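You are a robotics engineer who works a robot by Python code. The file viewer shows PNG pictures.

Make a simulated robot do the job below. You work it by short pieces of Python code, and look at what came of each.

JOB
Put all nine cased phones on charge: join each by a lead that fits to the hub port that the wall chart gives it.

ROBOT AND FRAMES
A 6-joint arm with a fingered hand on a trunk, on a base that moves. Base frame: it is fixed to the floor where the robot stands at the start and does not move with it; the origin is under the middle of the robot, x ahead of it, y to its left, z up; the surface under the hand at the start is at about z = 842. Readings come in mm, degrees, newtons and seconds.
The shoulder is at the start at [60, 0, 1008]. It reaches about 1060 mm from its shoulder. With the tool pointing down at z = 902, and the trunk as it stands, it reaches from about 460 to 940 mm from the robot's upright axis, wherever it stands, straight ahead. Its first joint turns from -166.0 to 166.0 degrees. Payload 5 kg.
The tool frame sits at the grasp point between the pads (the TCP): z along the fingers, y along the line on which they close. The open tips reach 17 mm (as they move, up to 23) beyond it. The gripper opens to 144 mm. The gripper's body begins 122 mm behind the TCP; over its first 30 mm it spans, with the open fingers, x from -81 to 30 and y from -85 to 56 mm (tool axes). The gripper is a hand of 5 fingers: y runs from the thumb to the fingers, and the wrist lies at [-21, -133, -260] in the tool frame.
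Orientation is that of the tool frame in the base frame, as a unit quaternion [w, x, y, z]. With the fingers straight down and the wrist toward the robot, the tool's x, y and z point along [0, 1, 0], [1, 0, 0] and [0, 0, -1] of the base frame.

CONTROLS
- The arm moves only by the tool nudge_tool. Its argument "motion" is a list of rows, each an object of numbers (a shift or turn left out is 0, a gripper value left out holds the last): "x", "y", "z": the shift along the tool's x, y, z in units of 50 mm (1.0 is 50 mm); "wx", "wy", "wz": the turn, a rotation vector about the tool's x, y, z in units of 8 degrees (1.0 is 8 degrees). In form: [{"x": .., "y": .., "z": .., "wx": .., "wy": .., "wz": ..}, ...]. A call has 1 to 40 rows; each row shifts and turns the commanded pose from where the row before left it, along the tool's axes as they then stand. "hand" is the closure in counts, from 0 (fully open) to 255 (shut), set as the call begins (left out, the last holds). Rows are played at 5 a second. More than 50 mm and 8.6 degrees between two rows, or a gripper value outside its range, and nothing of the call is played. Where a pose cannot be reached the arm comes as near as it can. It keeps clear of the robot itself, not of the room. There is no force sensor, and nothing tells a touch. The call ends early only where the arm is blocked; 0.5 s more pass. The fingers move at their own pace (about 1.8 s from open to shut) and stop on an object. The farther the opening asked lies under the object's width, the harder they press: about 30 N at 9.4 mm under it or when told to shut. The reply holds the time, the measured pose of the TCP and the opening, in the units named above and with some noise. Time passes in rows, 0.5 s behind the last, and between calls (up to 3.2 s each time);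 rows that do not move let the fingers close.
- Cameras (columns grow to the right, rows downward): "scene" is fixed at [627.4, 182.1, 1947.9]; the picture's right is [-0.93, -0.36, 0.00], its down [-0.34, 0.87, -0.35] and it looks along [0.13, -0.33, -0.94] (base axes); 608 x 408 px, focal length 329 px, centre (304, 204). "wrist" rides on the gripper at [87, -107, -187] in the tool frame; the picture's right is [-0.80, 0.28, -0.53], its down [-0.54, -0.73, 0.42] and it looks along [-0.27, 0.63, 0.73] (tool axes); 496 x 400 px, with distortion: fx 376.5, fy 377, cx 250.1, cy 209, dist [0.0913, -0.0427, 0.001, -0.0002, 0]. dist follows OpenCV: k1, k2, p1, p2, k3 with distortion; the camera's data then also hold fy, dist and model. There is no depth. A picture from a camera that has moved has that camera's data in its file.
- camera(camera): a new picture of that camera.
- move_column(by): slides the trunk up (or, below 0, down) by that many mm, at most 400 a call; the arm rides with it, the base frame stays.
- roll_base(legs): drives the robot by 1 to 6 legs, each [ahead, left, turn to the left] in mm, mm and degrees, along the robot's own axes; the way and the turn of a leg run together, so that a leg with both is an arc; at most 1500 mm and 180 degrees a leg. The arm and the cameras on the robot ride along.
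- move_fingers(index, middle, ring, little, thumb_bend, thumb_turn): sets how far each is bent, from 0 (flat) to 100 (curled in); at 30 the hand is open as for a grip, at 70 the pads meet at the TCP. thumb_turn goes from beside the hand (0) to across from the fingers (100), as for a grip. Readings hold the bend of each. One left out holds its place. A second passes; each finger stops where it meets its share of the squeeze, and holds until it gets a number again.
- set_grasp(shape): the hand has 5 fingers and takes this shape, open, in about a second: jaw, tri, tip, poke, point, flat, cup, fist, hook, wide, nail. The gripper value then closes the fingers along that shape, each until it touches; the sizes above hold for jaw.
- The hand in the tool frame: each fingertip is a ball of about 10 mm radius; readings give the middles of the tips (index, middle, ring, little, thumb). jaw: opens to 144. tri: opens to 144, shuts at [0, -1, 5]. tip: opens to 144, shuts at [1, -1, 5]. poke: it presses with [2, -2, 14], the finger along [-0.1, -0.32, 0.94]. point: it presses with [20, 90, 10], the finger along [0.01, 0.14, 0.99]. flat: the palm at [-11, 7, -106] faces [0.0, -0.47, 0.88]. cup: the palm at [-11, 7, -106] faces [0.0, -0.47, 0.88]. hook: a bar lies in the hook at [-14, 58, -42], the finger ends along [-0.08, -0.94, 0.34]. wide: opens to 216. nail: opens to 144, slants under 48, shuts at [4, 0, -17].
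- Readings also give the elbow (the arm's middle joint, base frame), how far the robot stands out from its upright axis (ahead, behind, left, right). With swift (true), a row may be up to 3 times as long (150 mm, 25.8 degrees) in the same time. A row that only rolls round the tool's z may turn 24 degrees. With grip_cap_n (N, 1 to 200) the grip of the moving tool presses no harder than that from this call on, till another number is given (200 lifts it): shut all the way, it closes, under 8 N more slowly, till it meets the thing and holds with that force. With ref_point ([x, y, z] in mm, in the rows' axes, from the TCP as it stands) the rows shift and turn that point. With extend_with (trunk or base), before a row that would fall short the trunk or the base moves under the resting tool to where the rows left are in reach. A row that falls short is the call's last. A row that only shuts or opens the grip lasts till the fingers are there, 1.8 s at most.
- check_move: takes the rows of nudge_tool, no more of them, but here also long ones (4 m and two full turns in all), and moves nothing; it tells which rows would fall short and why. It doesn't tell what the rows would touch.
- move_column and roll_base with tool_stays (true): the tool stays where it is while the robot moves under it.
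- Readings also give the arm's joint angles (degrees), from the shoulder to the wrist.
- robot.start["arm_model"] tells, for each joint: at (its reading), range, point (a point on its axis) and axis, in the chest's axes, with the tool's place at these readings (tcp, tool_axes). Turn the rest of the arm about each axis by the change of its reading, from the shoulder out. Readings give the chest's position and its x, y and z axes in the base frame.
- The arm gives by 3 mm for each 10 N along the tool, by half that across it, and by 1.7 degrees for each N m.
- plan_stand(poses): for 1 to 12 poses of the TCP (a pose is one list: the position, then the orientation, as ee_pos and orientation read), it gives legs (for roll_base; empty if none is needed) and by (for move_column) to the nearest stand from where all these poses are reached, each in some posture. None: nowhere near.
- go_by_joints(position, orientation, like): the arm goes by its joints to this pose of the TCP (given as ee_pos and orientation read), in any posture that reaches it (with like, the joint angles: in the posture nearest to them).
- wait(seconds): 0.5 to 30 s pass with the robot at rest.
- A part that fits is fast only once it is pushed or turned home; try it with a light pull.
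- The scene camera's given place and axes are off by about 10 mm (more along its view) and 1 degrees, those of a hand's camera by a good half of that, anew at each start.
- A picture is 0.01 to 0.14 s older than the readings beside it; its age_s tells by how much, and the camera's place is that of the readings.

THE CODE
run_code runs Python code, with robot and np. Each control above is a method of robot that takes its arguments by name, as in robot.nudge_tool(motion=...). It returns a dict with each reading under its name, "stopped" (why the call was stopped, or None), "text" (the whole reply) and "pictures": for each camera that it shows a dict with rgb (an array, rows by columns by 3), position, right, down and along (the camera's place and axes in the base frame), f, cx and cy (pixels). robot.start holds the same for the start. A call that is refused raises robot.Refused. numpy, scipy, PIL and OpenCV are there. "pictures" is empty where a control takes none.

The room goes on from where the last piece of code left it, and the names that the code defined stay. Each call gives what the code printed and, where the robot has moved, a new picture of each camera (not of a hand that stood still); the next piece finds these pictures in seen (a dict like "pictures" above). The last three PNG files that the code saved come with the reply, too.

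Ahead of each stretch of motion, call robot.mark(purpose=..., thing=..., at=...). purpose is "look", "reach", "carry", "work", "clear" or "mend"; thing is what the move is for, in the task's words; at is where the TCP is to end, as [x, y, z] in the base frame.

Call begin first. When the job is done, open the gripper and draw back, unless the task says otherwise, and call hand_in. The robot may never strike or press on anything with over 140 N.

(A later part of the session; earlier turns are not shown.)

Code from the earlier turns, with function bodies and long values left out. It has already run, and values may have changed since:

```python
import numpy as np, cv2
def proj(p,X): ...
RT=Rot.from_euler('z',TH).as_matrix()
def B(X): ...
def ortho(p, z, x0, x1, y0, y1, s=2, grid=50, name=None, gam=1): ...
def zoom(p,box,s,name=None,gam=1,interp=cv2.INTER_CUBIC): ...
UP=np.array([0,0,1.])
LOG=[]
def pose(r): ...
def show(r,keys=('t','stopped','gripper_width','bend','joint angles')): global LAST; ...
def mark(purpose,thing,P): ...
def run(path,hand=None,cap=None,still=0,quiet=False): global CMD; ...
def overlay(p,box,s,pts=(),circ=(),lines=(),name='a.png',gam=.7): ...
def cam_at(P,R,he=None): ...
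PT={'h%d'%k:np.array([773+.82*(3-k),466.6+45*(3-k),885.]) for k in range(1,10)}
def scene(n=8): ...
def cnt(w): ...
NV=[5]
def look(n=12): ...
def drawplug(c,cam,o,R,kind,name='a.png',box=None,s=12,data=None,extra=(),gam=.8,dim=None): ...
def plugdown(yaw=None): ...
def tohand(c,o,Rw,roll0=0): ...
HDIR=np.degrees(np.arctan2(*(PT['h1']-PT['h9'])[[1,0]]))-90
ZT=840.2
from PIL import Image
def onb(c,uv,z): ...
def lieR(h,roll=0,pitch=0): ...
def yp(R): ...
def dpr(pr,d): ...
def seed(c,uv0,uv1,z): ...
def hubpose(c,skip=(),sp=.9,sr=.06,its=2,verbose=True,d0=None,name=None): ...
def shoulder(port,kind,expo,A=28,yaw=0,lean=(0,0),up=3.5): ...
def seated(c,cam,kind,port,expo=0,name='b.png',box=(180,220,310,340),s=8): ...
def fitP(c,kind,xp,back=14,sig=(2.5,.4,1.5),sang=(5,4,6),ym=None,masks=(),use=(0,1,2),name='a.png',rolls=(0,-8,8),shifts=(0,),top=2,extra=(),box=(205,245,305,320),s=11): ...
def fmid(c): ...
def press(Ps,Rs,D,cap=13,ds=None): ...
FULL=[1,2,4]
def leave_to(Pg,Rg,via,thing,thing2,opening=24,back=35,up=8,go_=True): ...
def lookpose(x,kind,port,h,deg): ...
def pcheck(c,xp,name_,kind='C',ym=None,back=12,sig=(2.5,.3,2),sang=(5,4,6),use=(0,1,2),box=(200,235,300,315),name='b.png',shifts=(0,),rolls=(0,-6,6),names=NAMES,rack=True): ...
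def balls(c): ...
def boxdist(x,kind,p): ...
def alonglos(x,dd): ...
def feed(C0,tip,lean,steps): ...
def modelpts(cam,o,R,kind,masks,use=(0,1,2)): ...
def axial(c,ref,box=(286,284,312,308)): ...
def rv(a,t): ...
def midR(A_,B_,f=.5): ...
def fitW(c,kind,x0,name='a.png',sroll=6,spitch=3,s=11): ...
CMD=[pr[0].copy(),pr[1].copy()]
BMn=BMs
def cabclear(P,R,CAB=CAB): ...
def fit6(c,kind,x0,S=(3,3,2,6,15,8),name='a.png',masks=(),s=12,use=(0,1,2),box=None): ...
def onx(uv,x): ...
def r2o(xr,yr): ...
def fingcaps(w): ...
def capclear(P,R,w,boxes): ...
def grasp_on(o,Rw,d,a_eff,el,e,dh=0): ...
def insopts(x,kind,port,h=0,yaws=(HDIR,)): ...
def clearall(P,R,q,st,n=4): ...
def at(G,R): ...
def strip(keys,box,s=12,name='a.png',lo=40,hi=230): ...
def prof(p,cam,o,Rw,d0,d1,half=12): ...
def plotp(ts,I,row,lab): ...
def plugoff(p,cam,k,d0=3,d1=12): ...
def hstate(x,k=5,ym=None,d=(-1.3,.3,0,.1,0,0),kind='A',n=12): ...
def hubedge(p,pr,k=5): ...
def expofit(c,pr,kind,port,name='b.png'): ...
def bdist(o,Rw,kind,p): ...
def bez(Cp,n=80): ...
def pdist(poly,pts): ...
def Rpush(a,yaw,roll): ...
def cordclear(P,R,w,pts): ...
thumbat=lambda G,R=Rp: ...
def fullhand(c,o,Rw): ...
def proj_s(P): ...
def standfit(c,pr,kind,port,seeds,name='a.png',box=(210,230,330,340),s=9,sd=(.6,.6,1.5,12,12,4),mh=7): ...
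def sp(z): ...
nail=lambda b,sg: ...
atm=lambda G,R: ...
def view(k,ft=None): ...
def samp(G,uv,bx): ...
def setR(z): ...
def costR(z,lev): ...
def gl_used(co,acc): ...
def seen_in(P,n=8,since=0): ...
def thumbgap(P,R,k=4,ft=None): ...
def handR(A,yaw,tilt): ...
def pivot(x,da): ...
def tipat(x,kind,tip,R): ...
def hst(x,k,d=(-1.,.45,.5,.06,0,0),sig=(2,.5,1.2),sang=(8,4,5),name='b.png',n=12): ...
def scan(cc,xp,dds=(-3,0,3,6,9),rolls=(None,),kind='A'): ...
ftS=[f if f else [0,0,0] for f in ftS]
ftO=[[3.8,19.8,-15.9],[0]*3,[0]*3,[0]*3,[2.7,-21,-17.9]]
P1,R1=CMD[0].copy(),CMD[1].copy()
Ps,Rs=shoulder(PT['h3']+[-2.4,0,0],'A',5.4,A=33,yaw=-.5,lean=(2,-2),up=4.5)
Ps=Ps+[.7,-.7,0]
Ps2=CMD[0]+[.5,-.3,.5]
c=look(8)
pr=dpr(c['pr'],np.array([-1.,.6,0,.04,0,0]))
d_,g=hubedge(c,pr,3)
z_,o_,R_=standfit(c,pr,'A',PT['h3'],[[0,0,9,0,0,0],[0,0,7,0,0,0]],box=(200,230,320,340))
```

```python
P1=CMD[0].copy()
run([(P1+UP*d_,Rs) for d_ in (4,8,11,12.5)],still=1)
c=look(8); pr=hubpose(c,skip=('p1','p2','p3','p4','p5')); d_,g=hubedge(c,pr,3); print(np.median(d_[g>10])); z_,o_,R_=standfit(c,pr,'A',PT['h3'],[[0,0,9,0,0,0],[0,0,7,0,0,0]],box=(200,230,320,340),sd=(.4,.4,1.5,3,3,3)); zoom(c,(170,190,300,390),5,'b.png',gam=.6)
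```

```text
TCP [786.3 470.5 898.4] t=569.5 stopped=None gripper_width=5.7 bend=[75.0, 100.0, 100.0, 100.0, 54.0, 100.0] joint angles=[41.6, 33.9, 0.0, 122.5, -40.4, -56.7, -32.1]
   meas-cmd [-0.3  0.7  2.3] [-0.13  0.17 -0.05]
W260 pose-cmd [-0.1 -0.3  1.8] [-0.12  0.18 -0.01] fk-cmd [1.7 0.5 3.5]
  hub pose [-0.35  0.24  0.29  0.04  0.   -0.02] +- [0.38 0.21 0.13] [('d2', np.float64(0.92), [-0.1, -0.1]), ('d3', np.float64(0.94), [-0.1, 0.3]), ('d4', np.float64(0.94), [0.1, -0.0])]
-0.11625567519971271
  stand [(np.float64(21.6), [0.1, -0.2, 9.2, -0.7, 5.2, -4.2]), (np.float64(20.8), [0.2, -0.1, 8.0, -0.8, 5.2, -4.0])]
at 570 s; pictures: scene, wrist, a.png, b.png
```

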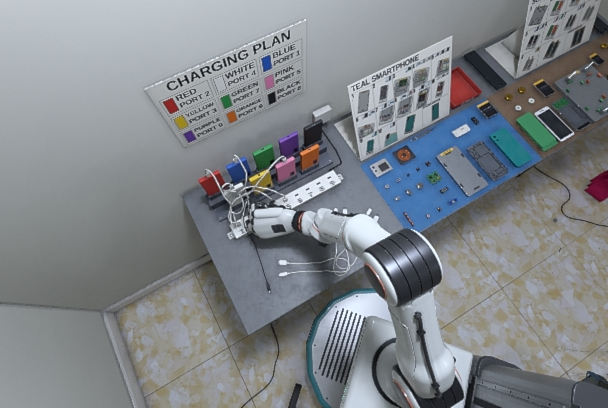

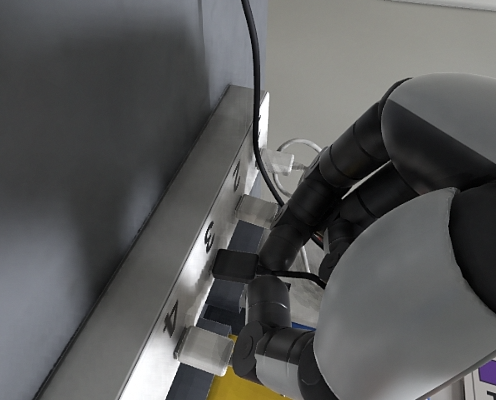

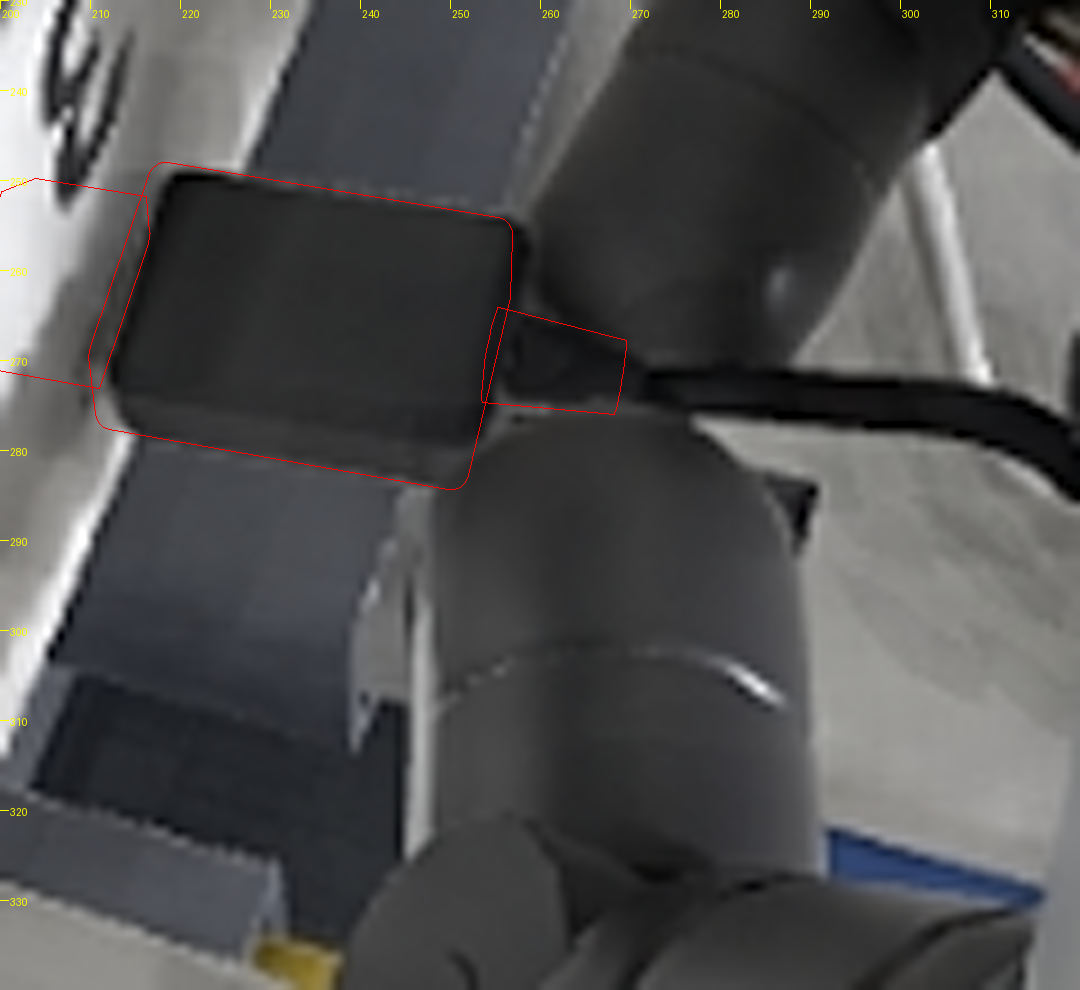

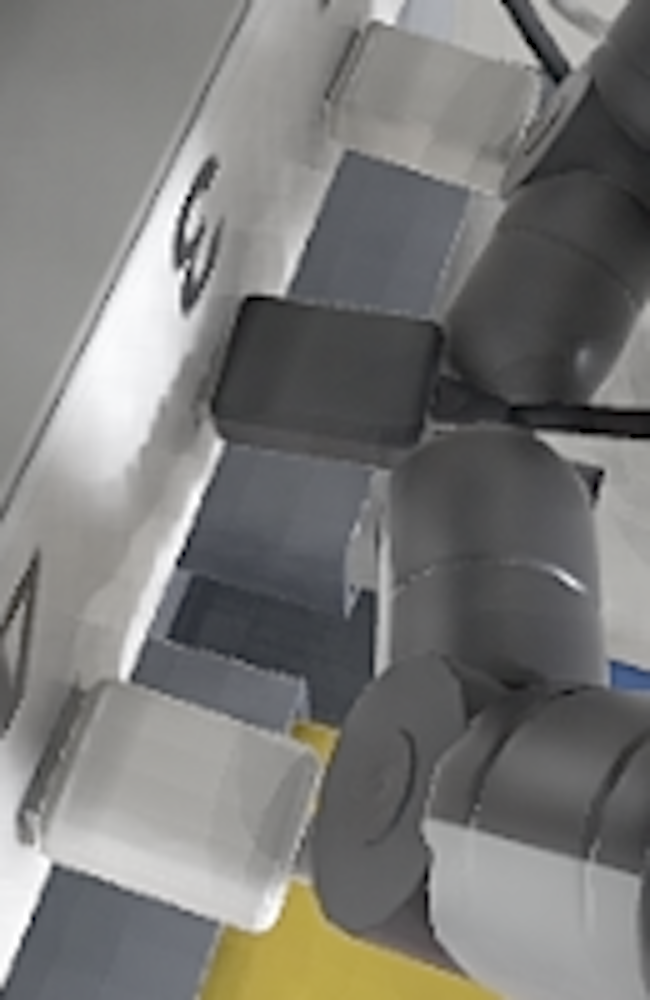

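```python
cam=cam_at(*pr)
for k_,nm,bx_ in ((4,'a.png',(160,310,250,390)),(3,'b.png',(195,230,285,305)),(2,'c.png',(220,175,300,245))):
    seated(c,cam,'A',PT['h%d'%k_],0,name=nm,box=bx_,s=11)
```

```text
at 570 s; pictures: a.png, b.png, c.png
```

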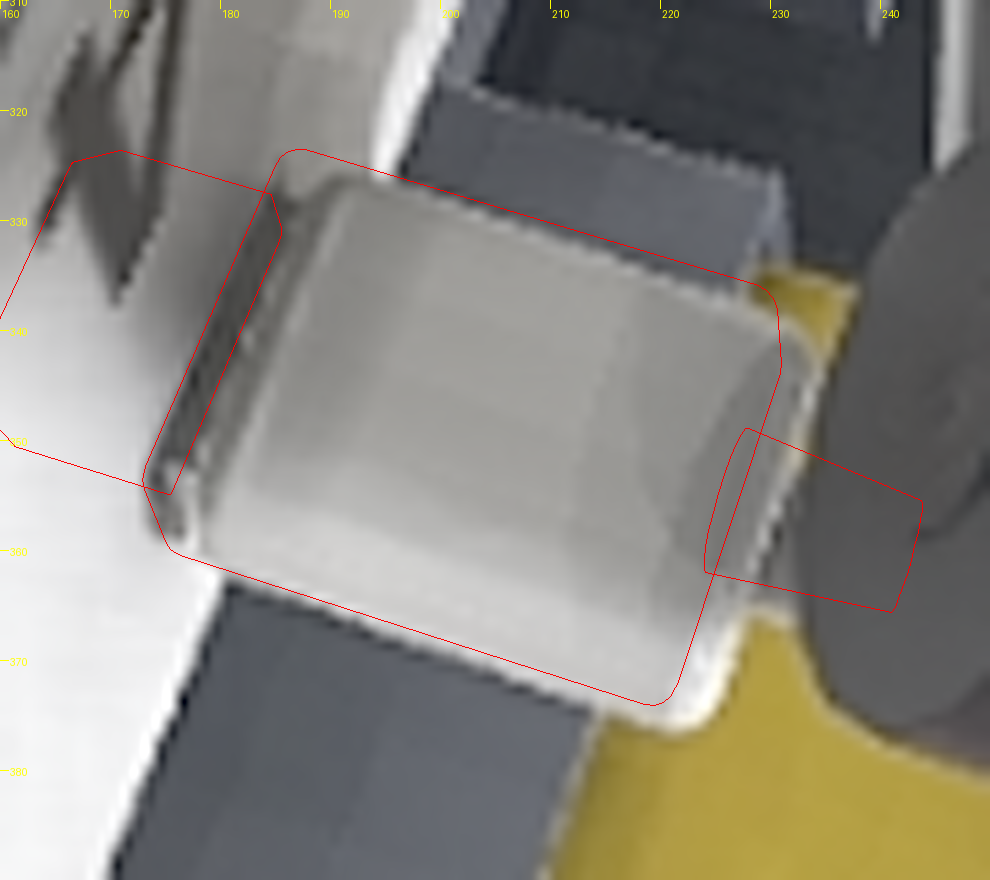

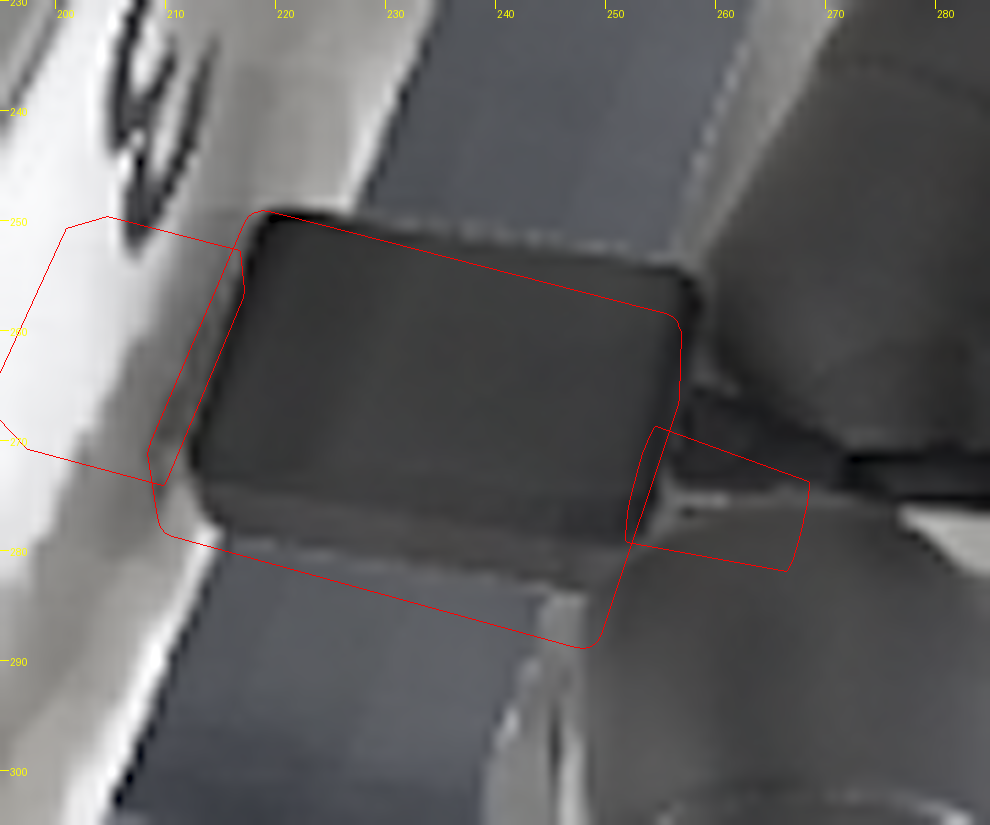

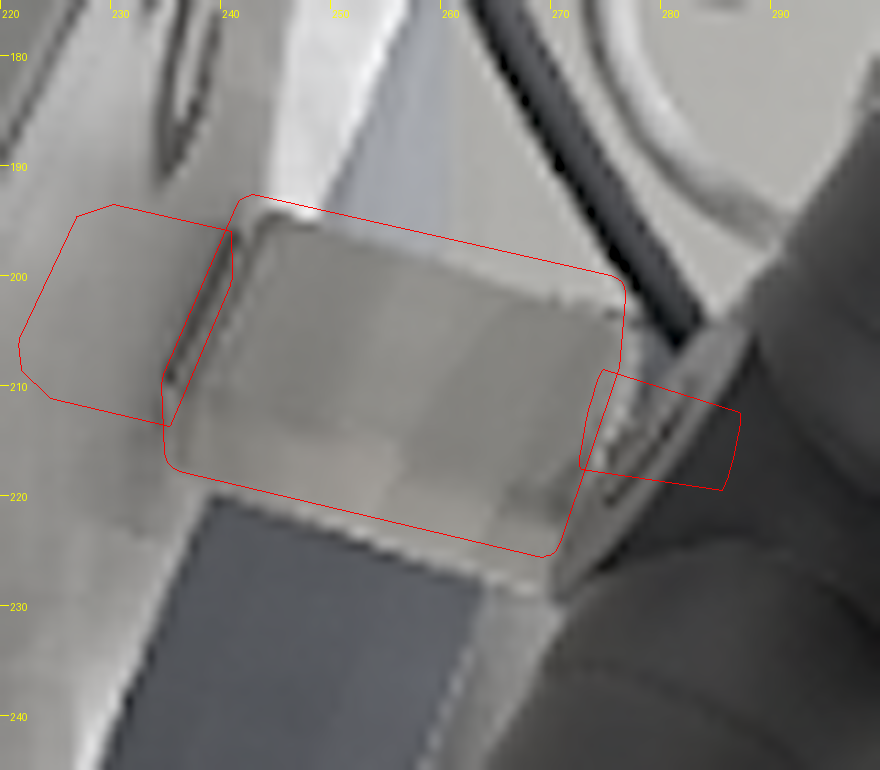

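```python
print(seen_in(PT['h4']+[0,0,5],n=60))
def plugview(key,k_,d=None,s=8,skip=('p1','p2','p3','p4','p5')):
    v=view(key); p_=hubpose(v,skip=skip,verbose=False) if d is None else dpr(v['pr'],np.array(d,float)); cm=cam_at(*p_); m=proj(cm,B(PT['h%d'%k_]+UP*10)).astype(int)
    return drawplug(v,cm,B(PT['h%d'%k_]),RT@plugdown(),'A',None,box=(m[0]-36,min(m[1]-30,340),m[0]+36,min(m[1]-30,340)+60),s=s,gam=.65)
def mont(ims,name,cols=2):
    w,h=ims[0].size; M=Image.new('RGB',(w*cols,h*((len(ims)+cols-1)//cols)))
    for i,im in enumerate(ims): M.paste(im,(w*(i%cols),h*(i//cols)))
    M.save(name)
mont([plugview(k_,4) for k_ in ('W226','W250','W258','W260')],'a.png')
mont([plugview(k_,2) for k_ in ('W226','W250','W258','W260')],'b.png')
```

```text
[(176, 'W253', [205, 347]), (177, 'W252', [202, 349]), (178, 'W254', [207, 349]), (178, 'W255', [208, 350]), (179, 'W250', [177, 341]), (179, 'W251', [195, 351]), (179, 'W257', [212, 354]), (180, 'W230', [212, 350]), (181, 'W229', [213, 351]), (181, 'W244', [189, 344]), (181, 'W256', [207, 355]), (181, 'W258', [190, 346]), (181, 'W259', [202, 347]), (182, 'W228', [211, 354]), (182, 'W231', [212, 353]), (182, 'W260', [190, 343]), (183, 'W227', [205, 354]), (184, 'W226', [185, 335]), (187, 'W245', [189, 345]), (234, 'W172', [251, 207]), (235, 'W179', [245, 202]), (236, 'W181', [255, 206]), (236, 'W182', [255, 206]), (239, 'W171', [246, 206]), (253, 'W203', [181, 23]), (254, 'W201', [178, 22]), (254, 'W202', [179, 24]), (255, 'W200', [177, 23]), (261, 'W199', [177, 31]), (262, 'W198', [164, 34]), (264, 'W197', [160, 41]), (268, 'W193', [131, 46]), (268, 'W194', [142, 45]), (269, 'W195', [143, 50]), (269, 'W196', [150, 51]), (318, 'W33', [254, 387]), (321, 'W30', [244, 383]), (329, 'W29', [222, 376]), (569, 'W2', [238, 206]), (655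, 'W0', [168, 29])]
at 570 s; pictures: a.png, b.png
```

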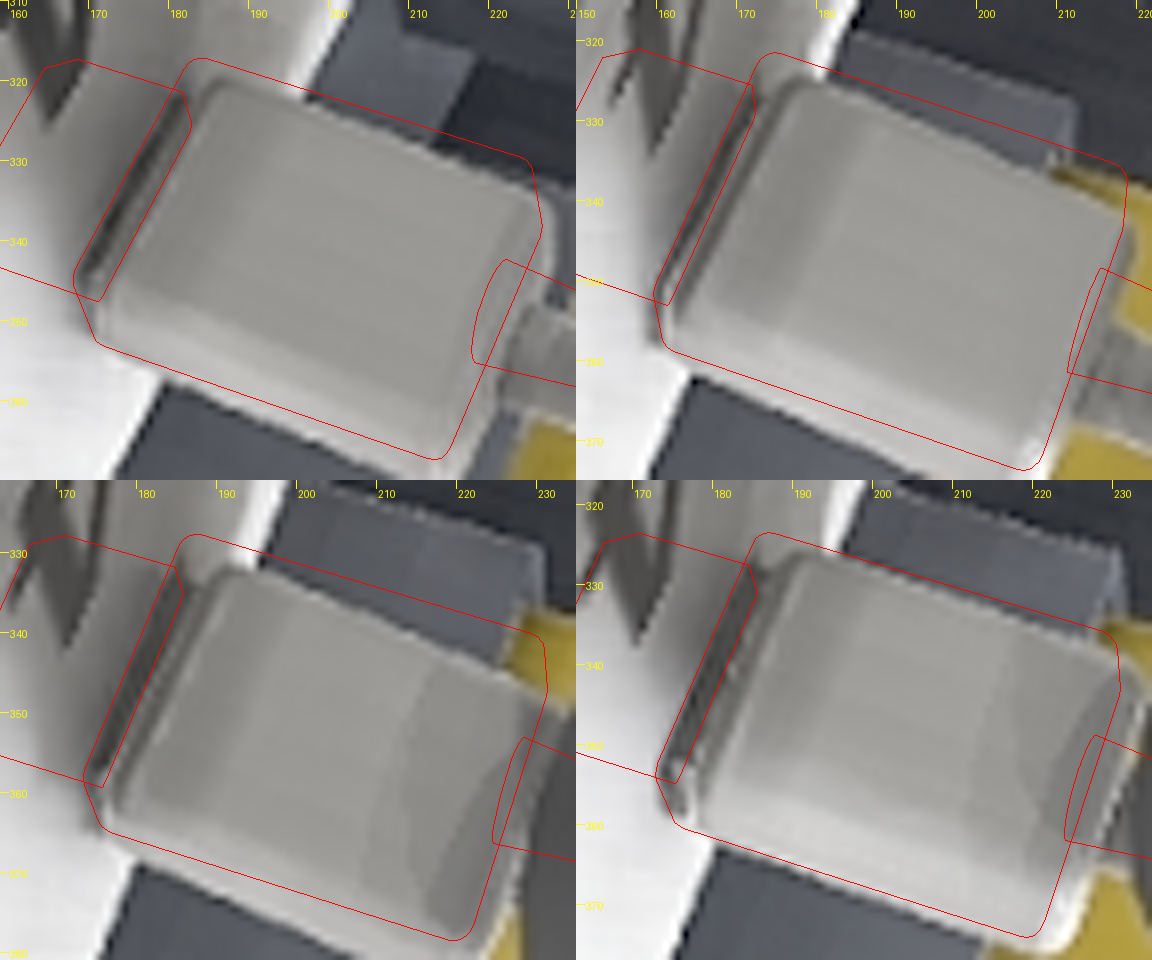

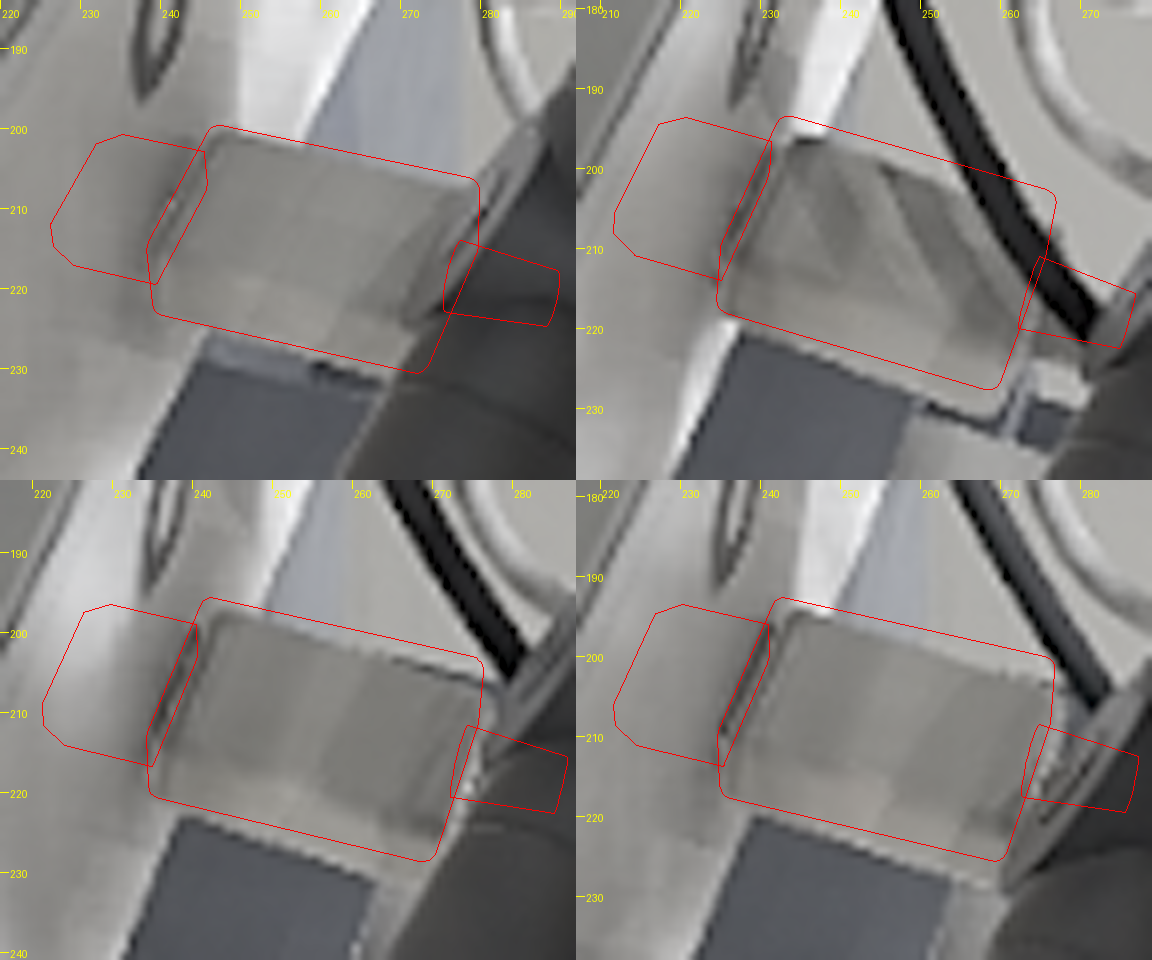

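```python
P1,R1=CMD[0].copy(),CMD[1].copy()
mark('clear','port 3',P1-R1[:,2]*22+UP*0)
run([(P1+[-.5,0,0],R1),(P1+[-6,0,1],R1),(P1+[-14,0,3],R1),(P1+[-20,0,5],R1)],hand=cnt(19))
c=look(12); pr=hubpose(c,skip=('p1','p2','p3','p4','p5')); mont([plugview(c['key'],k_) for k_ in (4,3,2,1)],'a.png'); zoom(c,(0,0,496,400),2,'b.png',gam=.7)
```

```text
TCP [767.6 470.2 901.5] t=571.4 stopped=None gripper_width=21.1 bend=[72.0, 93.0, 95.0, 96.0, 51.0, 100.0] joint angles=[41.8, 31.8, 0.0, 126.1, -39.3, -57.8, -33.4]
   meas-cmd [0.9 0.4 0.4] [-0.22  0.09  0.19]
W261 pose-cmd [ 0.7 -0.2  0.5] [-0.18  0.06  0.13] fk-cmd [1.9 0.2 1.6]
  hub pose [-0.76  0.6  -0.02  0.04  0.   -0.01] +- [0.38 0.2  0.14] [('d2', np.float64(0.93), [-0.2, -0.0]), ('d4', np.float64(0.94), [0.0, 0.0])]
at 571 s; pictures: scene, wrist, a.png, b.png
```

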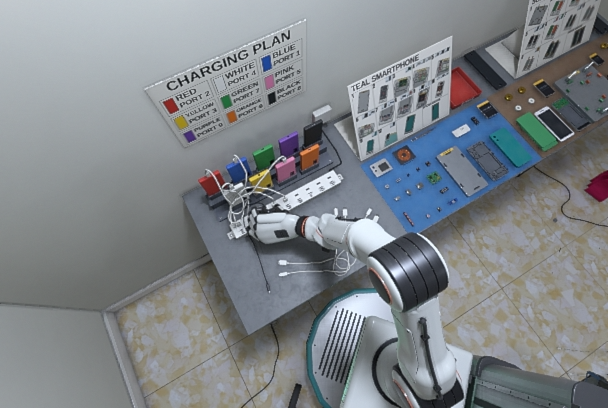

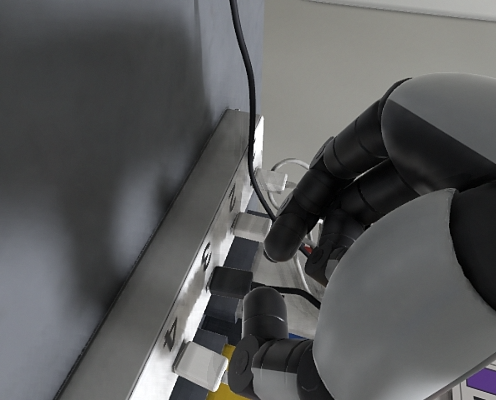

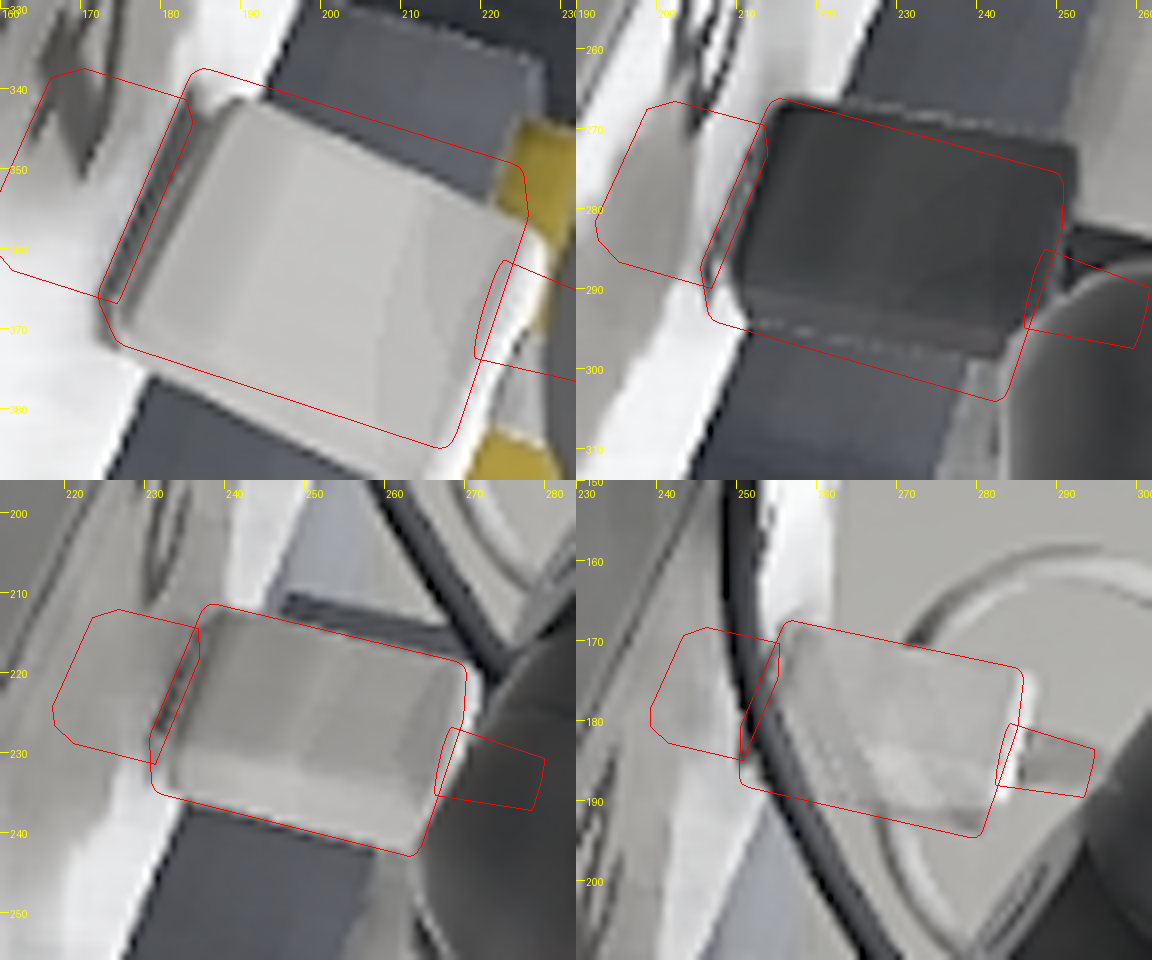

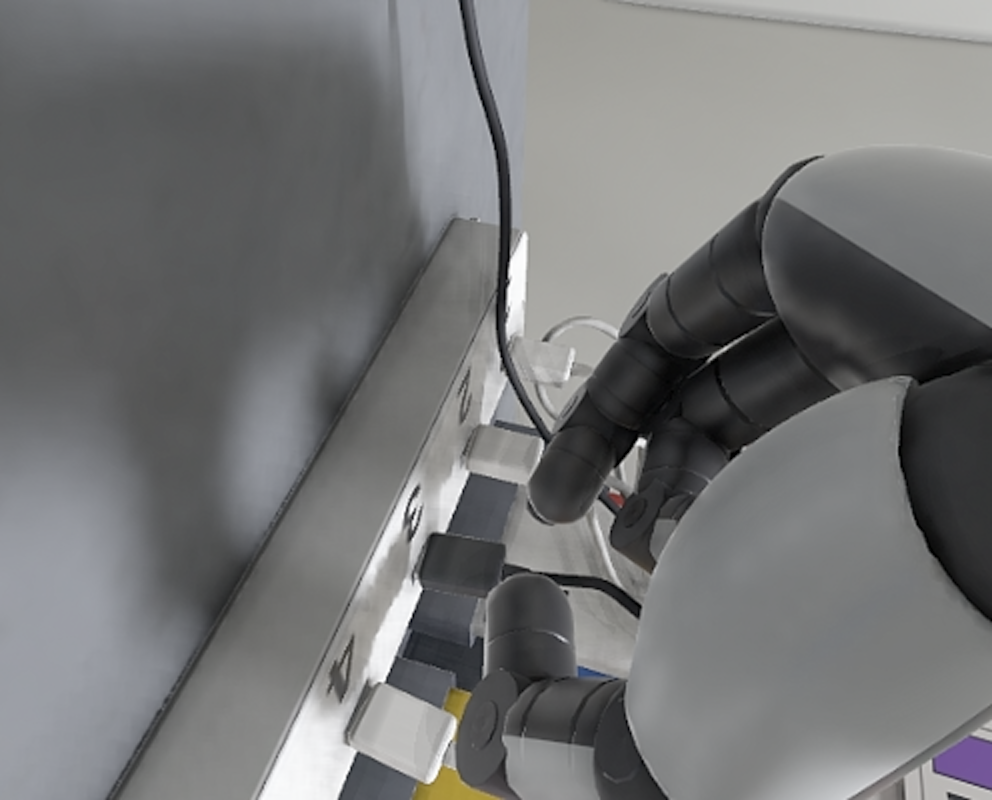

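```python
import inspect
if 3 not in FULL: FULL.append(3)
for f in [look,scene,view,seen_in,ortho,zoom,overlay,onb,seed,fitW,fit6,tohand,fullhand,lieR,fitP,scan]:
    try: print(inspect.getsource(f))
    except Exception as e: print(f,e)
```

```text
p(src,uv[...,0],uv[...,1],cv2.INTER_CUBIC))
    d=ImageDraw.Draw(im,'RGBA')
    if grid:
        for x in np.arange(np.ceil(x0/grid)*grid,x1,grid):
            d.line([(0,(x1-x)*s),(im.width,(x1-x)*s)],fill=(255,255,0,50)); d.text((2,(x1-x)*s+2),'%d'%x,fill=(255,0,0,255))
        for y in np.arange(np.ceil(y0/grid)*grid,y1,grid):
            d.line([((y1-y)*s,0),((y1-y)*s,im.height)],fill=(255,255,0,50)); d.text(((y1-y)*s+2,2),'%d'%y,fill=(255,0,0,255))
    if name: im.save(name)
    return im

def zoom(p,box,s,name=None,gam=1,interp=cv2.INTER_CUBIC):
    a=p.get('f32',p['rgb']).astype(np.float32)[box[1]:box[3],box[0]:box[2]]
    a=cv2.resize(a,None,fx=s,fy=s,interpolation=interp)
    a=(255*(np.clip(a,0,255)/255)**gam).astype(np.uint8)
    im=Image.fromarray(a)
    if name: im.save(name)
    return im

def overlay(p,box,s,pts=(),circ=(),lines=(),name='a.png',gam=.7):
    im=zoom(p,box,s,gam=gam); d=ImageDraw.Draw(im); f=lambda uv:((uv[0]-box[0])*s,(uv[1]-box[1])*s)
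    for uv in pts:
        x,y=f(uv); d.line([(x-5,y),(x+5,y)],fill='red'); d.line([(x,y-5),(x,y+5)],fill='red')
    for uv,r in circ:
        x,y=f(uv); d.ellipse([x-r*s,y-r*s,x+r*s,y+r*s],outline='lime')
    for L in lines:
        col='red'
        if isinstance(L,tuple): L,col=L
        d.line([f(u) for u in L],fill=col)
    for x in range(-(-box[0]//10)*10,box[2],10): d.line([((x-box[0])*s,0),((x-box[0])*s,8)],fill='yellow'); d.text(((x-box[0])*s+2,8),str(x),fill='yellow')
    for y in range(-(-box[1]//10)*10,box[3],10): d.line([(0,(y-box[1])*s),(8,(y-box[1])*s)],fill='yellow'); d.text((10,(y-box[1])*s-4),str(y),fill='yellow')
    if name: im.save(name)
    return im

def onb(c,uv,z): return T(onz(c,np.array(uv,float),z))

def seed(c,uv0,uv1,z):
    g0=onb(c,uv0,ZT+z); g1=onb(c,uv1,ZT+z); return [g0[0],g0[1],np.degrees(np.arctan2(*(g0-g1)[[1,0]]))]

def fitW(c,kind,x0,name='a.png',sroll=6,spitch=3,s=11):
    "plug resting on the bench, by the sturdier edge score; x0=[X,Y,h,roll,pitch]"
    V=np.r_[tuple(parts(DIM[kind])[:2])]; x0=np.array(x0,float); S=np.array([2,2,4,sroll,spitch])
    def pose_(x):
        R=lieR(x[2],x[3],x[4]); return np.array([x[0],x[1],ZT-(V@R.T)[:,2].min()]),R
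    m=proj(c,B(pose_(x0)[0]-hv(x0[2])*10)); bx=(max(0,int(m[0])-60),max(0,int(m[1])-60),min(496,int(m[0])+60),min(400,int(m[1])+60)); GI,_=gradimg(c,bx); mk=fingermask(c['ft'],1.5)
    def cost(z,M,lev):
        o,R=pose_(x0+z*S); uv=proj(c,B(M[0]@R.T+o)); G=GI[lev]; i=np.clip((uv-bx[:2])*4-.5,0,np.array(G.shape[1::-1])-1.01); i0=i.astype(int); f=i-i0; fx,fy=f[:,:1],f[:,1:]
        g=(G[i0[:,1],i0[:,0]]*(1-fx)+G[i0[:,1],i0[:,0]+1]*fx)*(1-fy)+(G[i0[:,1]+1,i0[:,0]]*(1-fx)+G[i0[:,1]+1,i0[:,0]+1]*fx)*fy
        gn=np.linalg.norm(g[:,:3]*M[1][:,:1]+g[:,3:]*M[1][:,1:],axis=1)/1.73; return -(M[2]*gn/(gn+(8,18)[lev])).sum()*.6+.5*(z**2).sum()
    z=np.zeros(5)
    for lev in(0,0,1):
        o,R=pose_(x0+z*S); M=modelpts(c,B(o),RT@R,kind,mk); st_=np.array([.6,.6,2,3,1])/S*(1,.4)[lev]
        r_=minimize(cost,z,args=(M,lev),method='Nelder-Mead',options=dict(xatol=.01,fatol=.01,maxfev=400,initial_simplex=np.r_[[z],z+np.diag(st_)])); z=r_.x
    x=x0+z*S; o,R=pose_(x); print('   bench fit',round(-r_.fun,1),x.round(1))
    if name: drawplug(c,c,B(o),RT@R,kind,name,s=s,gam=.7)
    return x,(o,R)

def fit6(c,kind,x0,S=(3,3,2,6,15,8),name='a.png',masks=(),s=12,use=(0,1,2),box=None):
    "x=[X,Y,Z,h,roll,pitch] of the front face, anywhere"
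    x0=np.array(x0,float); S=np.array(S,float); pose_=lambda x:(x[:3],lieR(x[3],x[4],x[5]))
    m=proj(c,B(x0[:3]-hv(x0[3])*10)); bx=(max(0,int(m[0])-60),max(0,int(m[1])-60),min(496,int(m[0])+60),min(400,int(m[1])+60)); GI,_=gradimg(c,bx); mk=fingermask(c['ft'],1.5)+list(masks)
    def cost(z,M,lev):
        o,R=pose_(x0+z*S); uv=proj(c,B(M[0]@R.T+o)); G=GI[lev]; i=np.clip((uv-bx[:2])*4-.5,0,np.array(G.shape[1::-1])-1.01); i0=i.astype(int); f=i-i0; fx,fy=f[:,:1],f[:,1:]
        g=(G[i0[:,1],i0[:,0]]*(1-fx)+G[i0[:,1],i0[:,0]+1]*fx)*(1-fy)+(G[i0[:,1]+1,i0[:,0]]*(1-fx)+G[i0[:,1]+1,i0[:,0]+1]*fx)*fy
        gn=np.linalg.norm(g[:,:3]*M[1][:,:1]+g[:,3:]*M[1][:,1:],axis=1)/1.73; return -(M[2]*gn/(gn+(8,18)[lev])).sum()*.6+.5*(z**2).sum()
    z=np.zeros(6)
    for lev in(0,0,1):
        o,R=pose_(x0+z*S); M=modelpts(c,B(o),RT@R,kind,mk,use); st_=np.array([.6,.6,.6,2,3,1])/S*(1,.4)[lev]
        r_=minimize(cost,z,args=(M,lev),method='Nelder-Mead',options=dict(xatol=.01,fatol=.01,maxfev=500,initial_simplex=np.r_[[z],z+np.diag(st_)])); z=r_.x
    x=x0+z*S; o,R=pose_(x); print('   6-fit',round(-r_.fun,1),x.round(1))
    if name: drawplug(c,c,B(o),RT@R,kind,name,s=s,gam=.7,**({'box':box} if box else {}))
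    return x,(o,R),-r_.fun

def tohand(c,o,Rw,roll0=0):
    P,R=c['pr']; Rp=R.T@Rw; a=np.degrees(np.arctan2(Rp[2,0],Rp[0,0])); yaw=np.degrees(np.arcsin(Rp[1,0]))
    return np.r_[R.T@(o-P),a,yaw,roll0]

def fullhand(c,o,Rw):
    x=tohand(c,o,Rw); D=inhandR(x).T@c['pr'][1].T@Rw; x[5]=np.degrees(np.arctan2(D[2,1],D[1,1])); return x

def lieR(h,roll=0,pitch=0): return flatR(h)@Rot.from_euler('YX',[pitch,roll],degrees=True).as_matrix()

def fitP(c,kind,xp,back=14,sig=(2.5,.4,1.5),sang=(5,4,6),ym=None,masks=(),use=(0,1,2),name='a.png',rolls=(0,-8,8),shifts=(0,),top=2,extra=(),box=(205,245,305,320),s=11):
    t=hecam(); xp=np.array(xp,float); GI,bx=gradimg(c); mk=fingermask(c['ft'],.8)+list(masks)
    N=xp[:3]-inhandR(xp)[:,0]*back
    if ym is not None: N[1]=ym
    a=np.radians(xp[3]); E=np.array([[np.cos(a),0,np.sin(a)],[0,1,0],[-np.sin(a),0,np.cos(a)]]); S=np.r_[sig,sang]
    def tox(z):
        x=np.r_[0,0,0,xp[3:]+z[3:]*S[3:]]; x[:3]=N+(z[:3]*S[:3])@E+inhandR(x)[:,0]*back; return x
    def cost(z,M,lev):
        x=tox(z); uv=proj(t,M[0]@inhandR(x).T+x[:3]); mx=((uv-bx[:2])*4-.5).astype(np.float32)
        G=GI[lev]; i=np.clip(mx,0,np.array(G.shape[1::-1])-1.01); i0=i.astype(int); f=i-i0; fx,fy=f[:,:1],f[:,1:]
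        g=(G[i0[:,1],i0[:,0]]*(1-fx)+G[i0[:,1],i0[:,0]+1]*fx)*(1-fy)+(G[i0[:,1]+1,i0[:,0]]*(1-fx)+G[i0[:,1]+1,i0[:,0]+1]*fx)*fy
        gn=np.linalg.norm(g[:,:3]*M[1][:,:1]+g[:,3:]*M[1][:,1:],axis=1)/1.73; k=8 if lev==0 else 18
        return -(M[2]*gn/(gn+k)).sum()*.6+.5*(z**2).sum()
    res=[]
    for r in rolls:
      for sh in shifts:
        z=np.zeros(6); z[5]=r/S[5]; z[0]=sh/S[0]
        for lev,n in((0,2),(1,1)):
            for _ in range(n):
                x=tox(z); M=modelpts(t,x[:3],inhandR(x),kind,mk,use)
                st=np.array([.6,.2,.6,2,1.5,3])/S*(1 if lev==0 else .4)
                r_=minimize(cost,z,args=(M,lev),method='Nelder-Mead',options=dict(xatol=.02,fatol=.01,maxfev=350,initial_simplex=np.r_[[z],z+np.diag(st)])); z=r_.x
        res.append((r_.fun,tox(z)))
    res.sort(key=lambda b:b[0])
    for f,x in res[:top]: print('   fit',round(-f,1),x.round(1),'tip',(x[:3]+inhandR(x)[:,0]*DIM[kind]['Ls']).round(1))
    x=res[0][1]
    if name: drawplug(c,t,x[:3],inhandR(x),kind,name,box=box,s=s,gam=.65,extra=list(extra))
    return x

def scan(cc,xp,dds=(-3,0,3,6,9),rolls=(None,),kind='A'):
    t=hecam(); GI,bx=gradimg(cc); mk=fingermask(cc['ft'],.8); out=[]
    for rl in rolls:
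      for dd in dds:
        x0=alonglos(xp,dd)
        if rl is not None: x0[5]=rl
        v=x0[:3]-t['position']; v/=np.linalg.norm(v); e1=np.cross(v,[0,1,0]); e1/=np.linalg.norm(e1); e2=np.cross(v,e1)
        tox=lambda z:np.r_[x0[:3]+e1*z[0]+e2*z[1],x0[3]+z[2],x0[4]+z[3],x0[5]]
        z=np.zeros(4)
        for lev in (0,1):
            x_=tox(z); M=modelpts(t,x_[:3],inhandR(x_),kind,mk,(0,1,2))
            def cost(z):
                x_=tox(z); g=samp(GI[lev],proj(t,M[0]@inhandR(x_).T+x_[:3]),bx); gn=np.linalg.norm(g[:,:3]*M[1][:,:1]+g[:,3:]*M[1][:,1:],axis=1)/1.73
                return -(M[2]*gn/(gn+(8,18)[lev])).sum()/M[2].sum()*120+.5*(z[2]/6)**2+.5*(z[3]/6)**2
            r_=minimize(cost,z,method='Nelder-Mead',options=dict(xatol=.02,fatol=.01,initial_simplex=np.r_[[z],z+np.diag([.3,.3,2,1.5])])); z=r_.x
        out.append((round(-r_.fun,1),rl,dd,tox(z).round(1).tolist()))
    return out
at 571 s; pictures: none, as the robot has not moved
```

```python
sc=scene(16); c=look(8)
ortho(sc,ZT+4,430,830,50,720,s=2,name='a.png',gam=.8)
zoom(sc,(130,60,480,330),3,'b.png',gam=.8)
zoom(c,(0,0,496,400),2,'c.png',gam=.8)
print(seen_in([540,565,ZT+4],n=12,since=200)); print(NV)
```

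```text
W262 pose-cmd [ 0.7 -0.2  0.5] [-0.18  0.06  0.13] fk-cmd [1.9 0.2 1.6]
[(202, 'W220', [37, 140]), (233, 'W223', [122, 211]), (238, 'W222', [124, 218]), (241, 'W221', [97, 181]), (243, 'W225', [180, 184]), (247, 'W224', [178, 190]), (293, 'W238', [202, 101]), (299, 'W237', [210, 117]), (300, 'W249', [229, 105]), (306, 'W236', [214, 101]), (310, 'W232', [290, 108]), (310, 'W234', [249, 111])]
[263]
at 571 s; pictures: a.png, b.png, c.png
```

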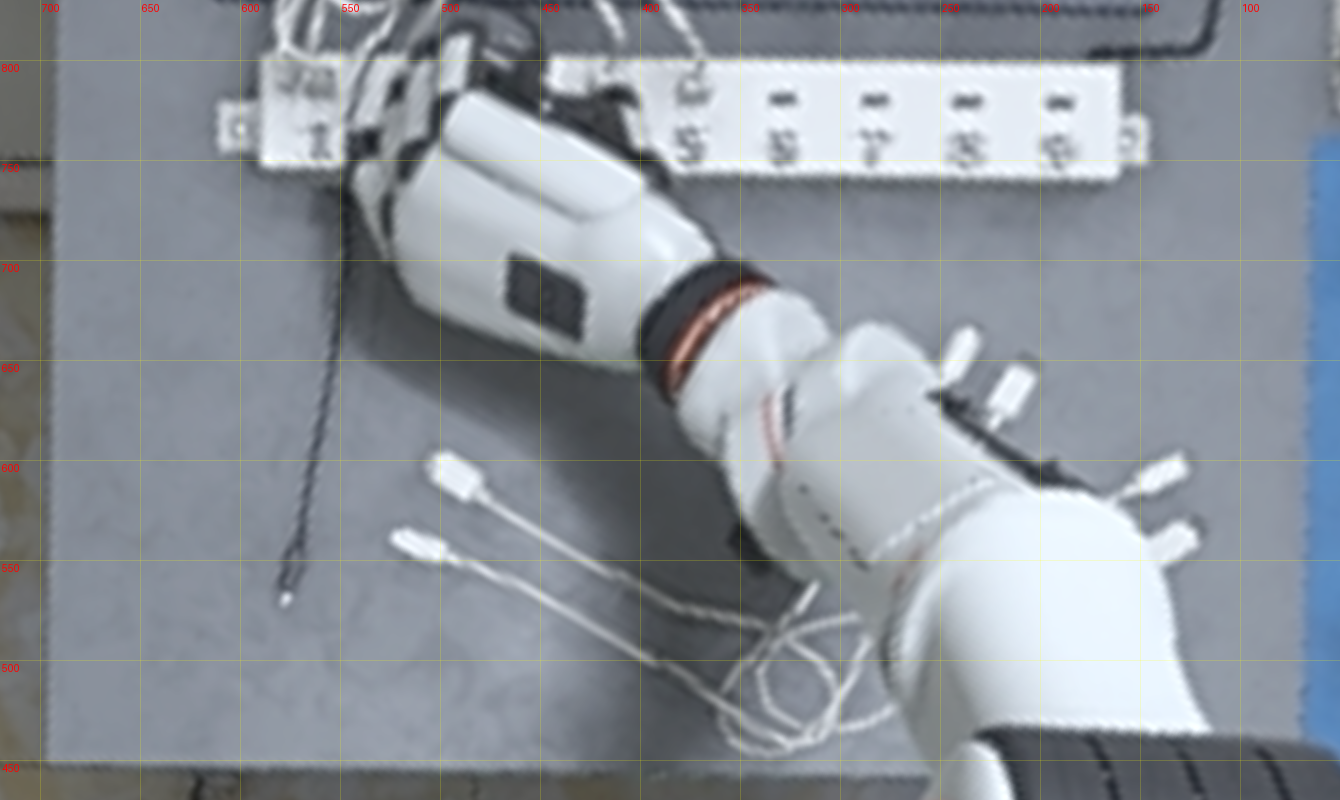

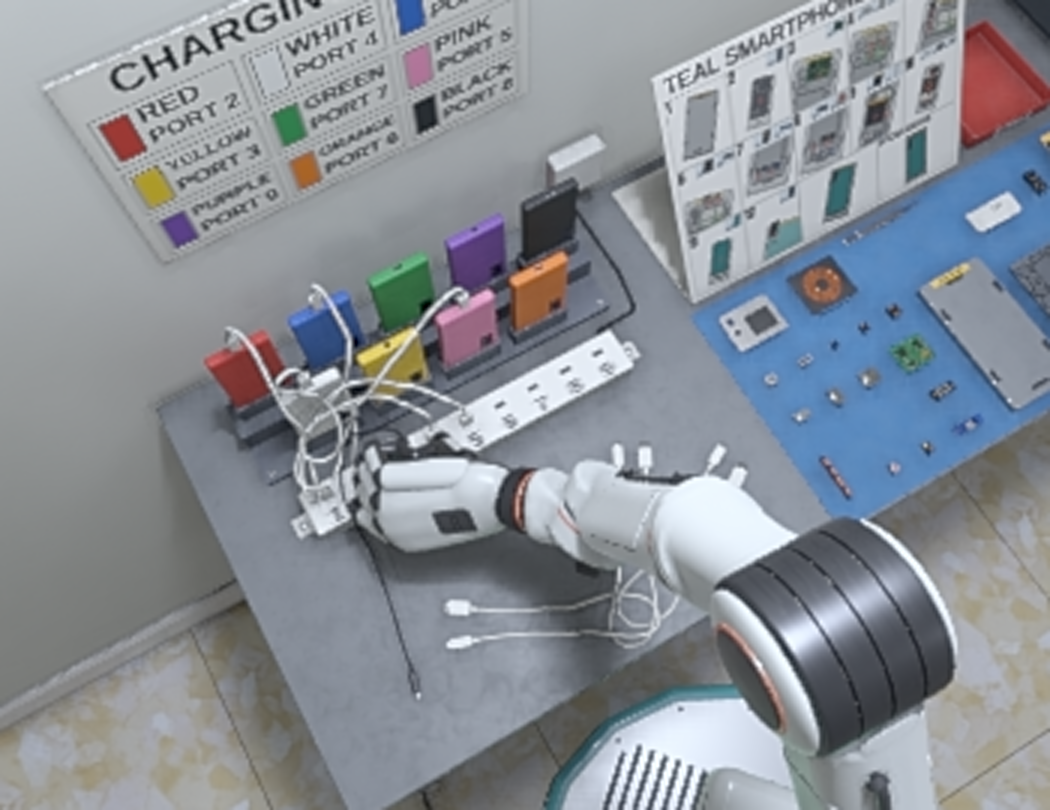

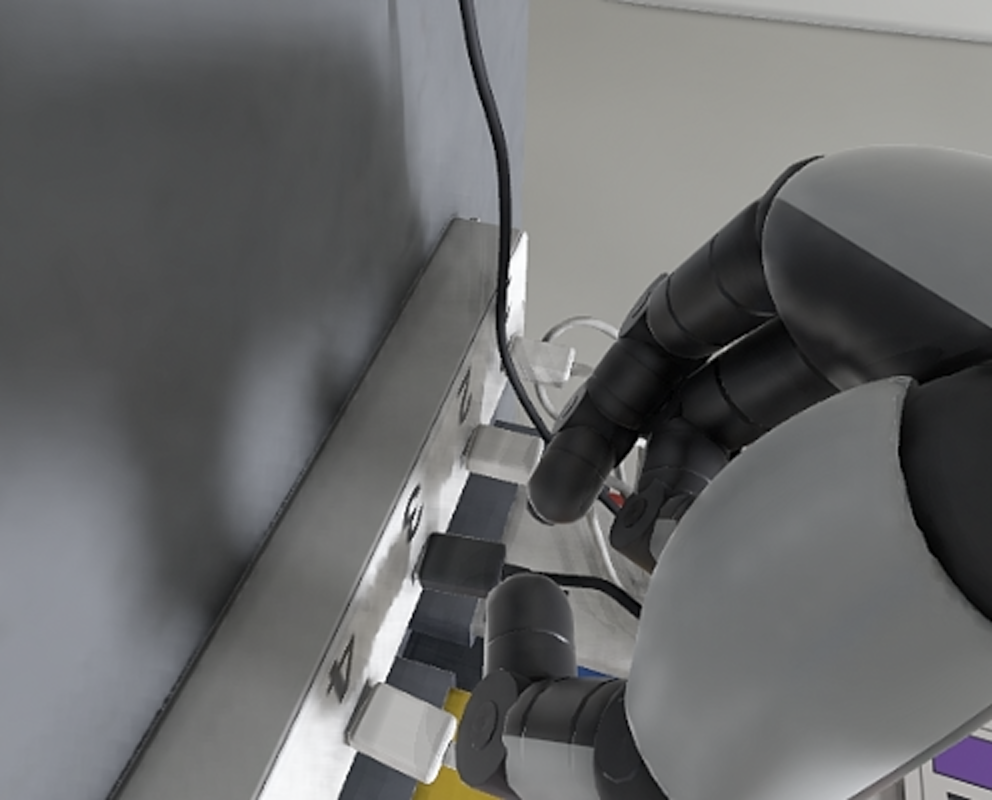

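```python
c=look(24)
mont([plugview(c['key'],k_) for k_ in (1,2,3,4)],'a.png')
print(np.round(LAST['fingertips'],1), LAST['gripper_width'], BMn, HDIR)
for l in LOG[-14:]:
    P_,R_=pose(l); print(round(l['t'],1),P_.round(1),l['gripper_width'],np.round(yp(R_),1))
```

```text
W263 pose-cmd [ 0.7 -0.2  0.5] [-0.18  0.06  0.13] fk-cmd [1.9 0.2 1.6]
[[  4.   21.1 -16.4]
 [-11.7  -5.  -66.9]
 [-35.2  -9.8 -78.4]
 [-52.1 -12.1 -88. ]
 [  3.3 -21.  -17.7]] 21.1 [  3.6  -1.6 -16.9] -0.9727889508047127
553.3 [786.4 472.1 904.5] 8.3 [ 1. 28.  0.]
554.5 [782.9 472.9 896.3] 8.4 [ 1. 28.  0.]
556.0 [784.8 472.6 893.1] 8.6 [ 2. 28.  1.]
557.1 [784.5 471.2 892.1] 8.7 [ 5. 28.  1.]
558.7 [783.7 471.5 890.4] 8.7 [ 3. 29.  1.]
560.2 [783.4 471.  890.8] 8.7 [ 4. 31.  3.]
561.4 [783.9 471.  890.6] 8.6 [-2. 29.  2.]
562.5 [783.2 471.2 889.3] 8.7 [-0. 28.  2.]
563.0 [783.  473.  890.9] 8.7 [-0. 28.  2.]
564.7 [786.4 471.1 897.4] 20.9 [-1. 33.  0.]
566.3 [787.2 468.9 898.1] 8.6 [-2. 33. -0.]
568.0 [785.3 469.3 892.8] 7.9 [-1. 33. -0.]
569.5 [786.3 470.5 898.4] 5.7 [-2. 33. -0.]
571.4 [767.6 470.2 901.5] 21.1 [-1. 33. -0.]
at 571 s; pictures: a.png
```

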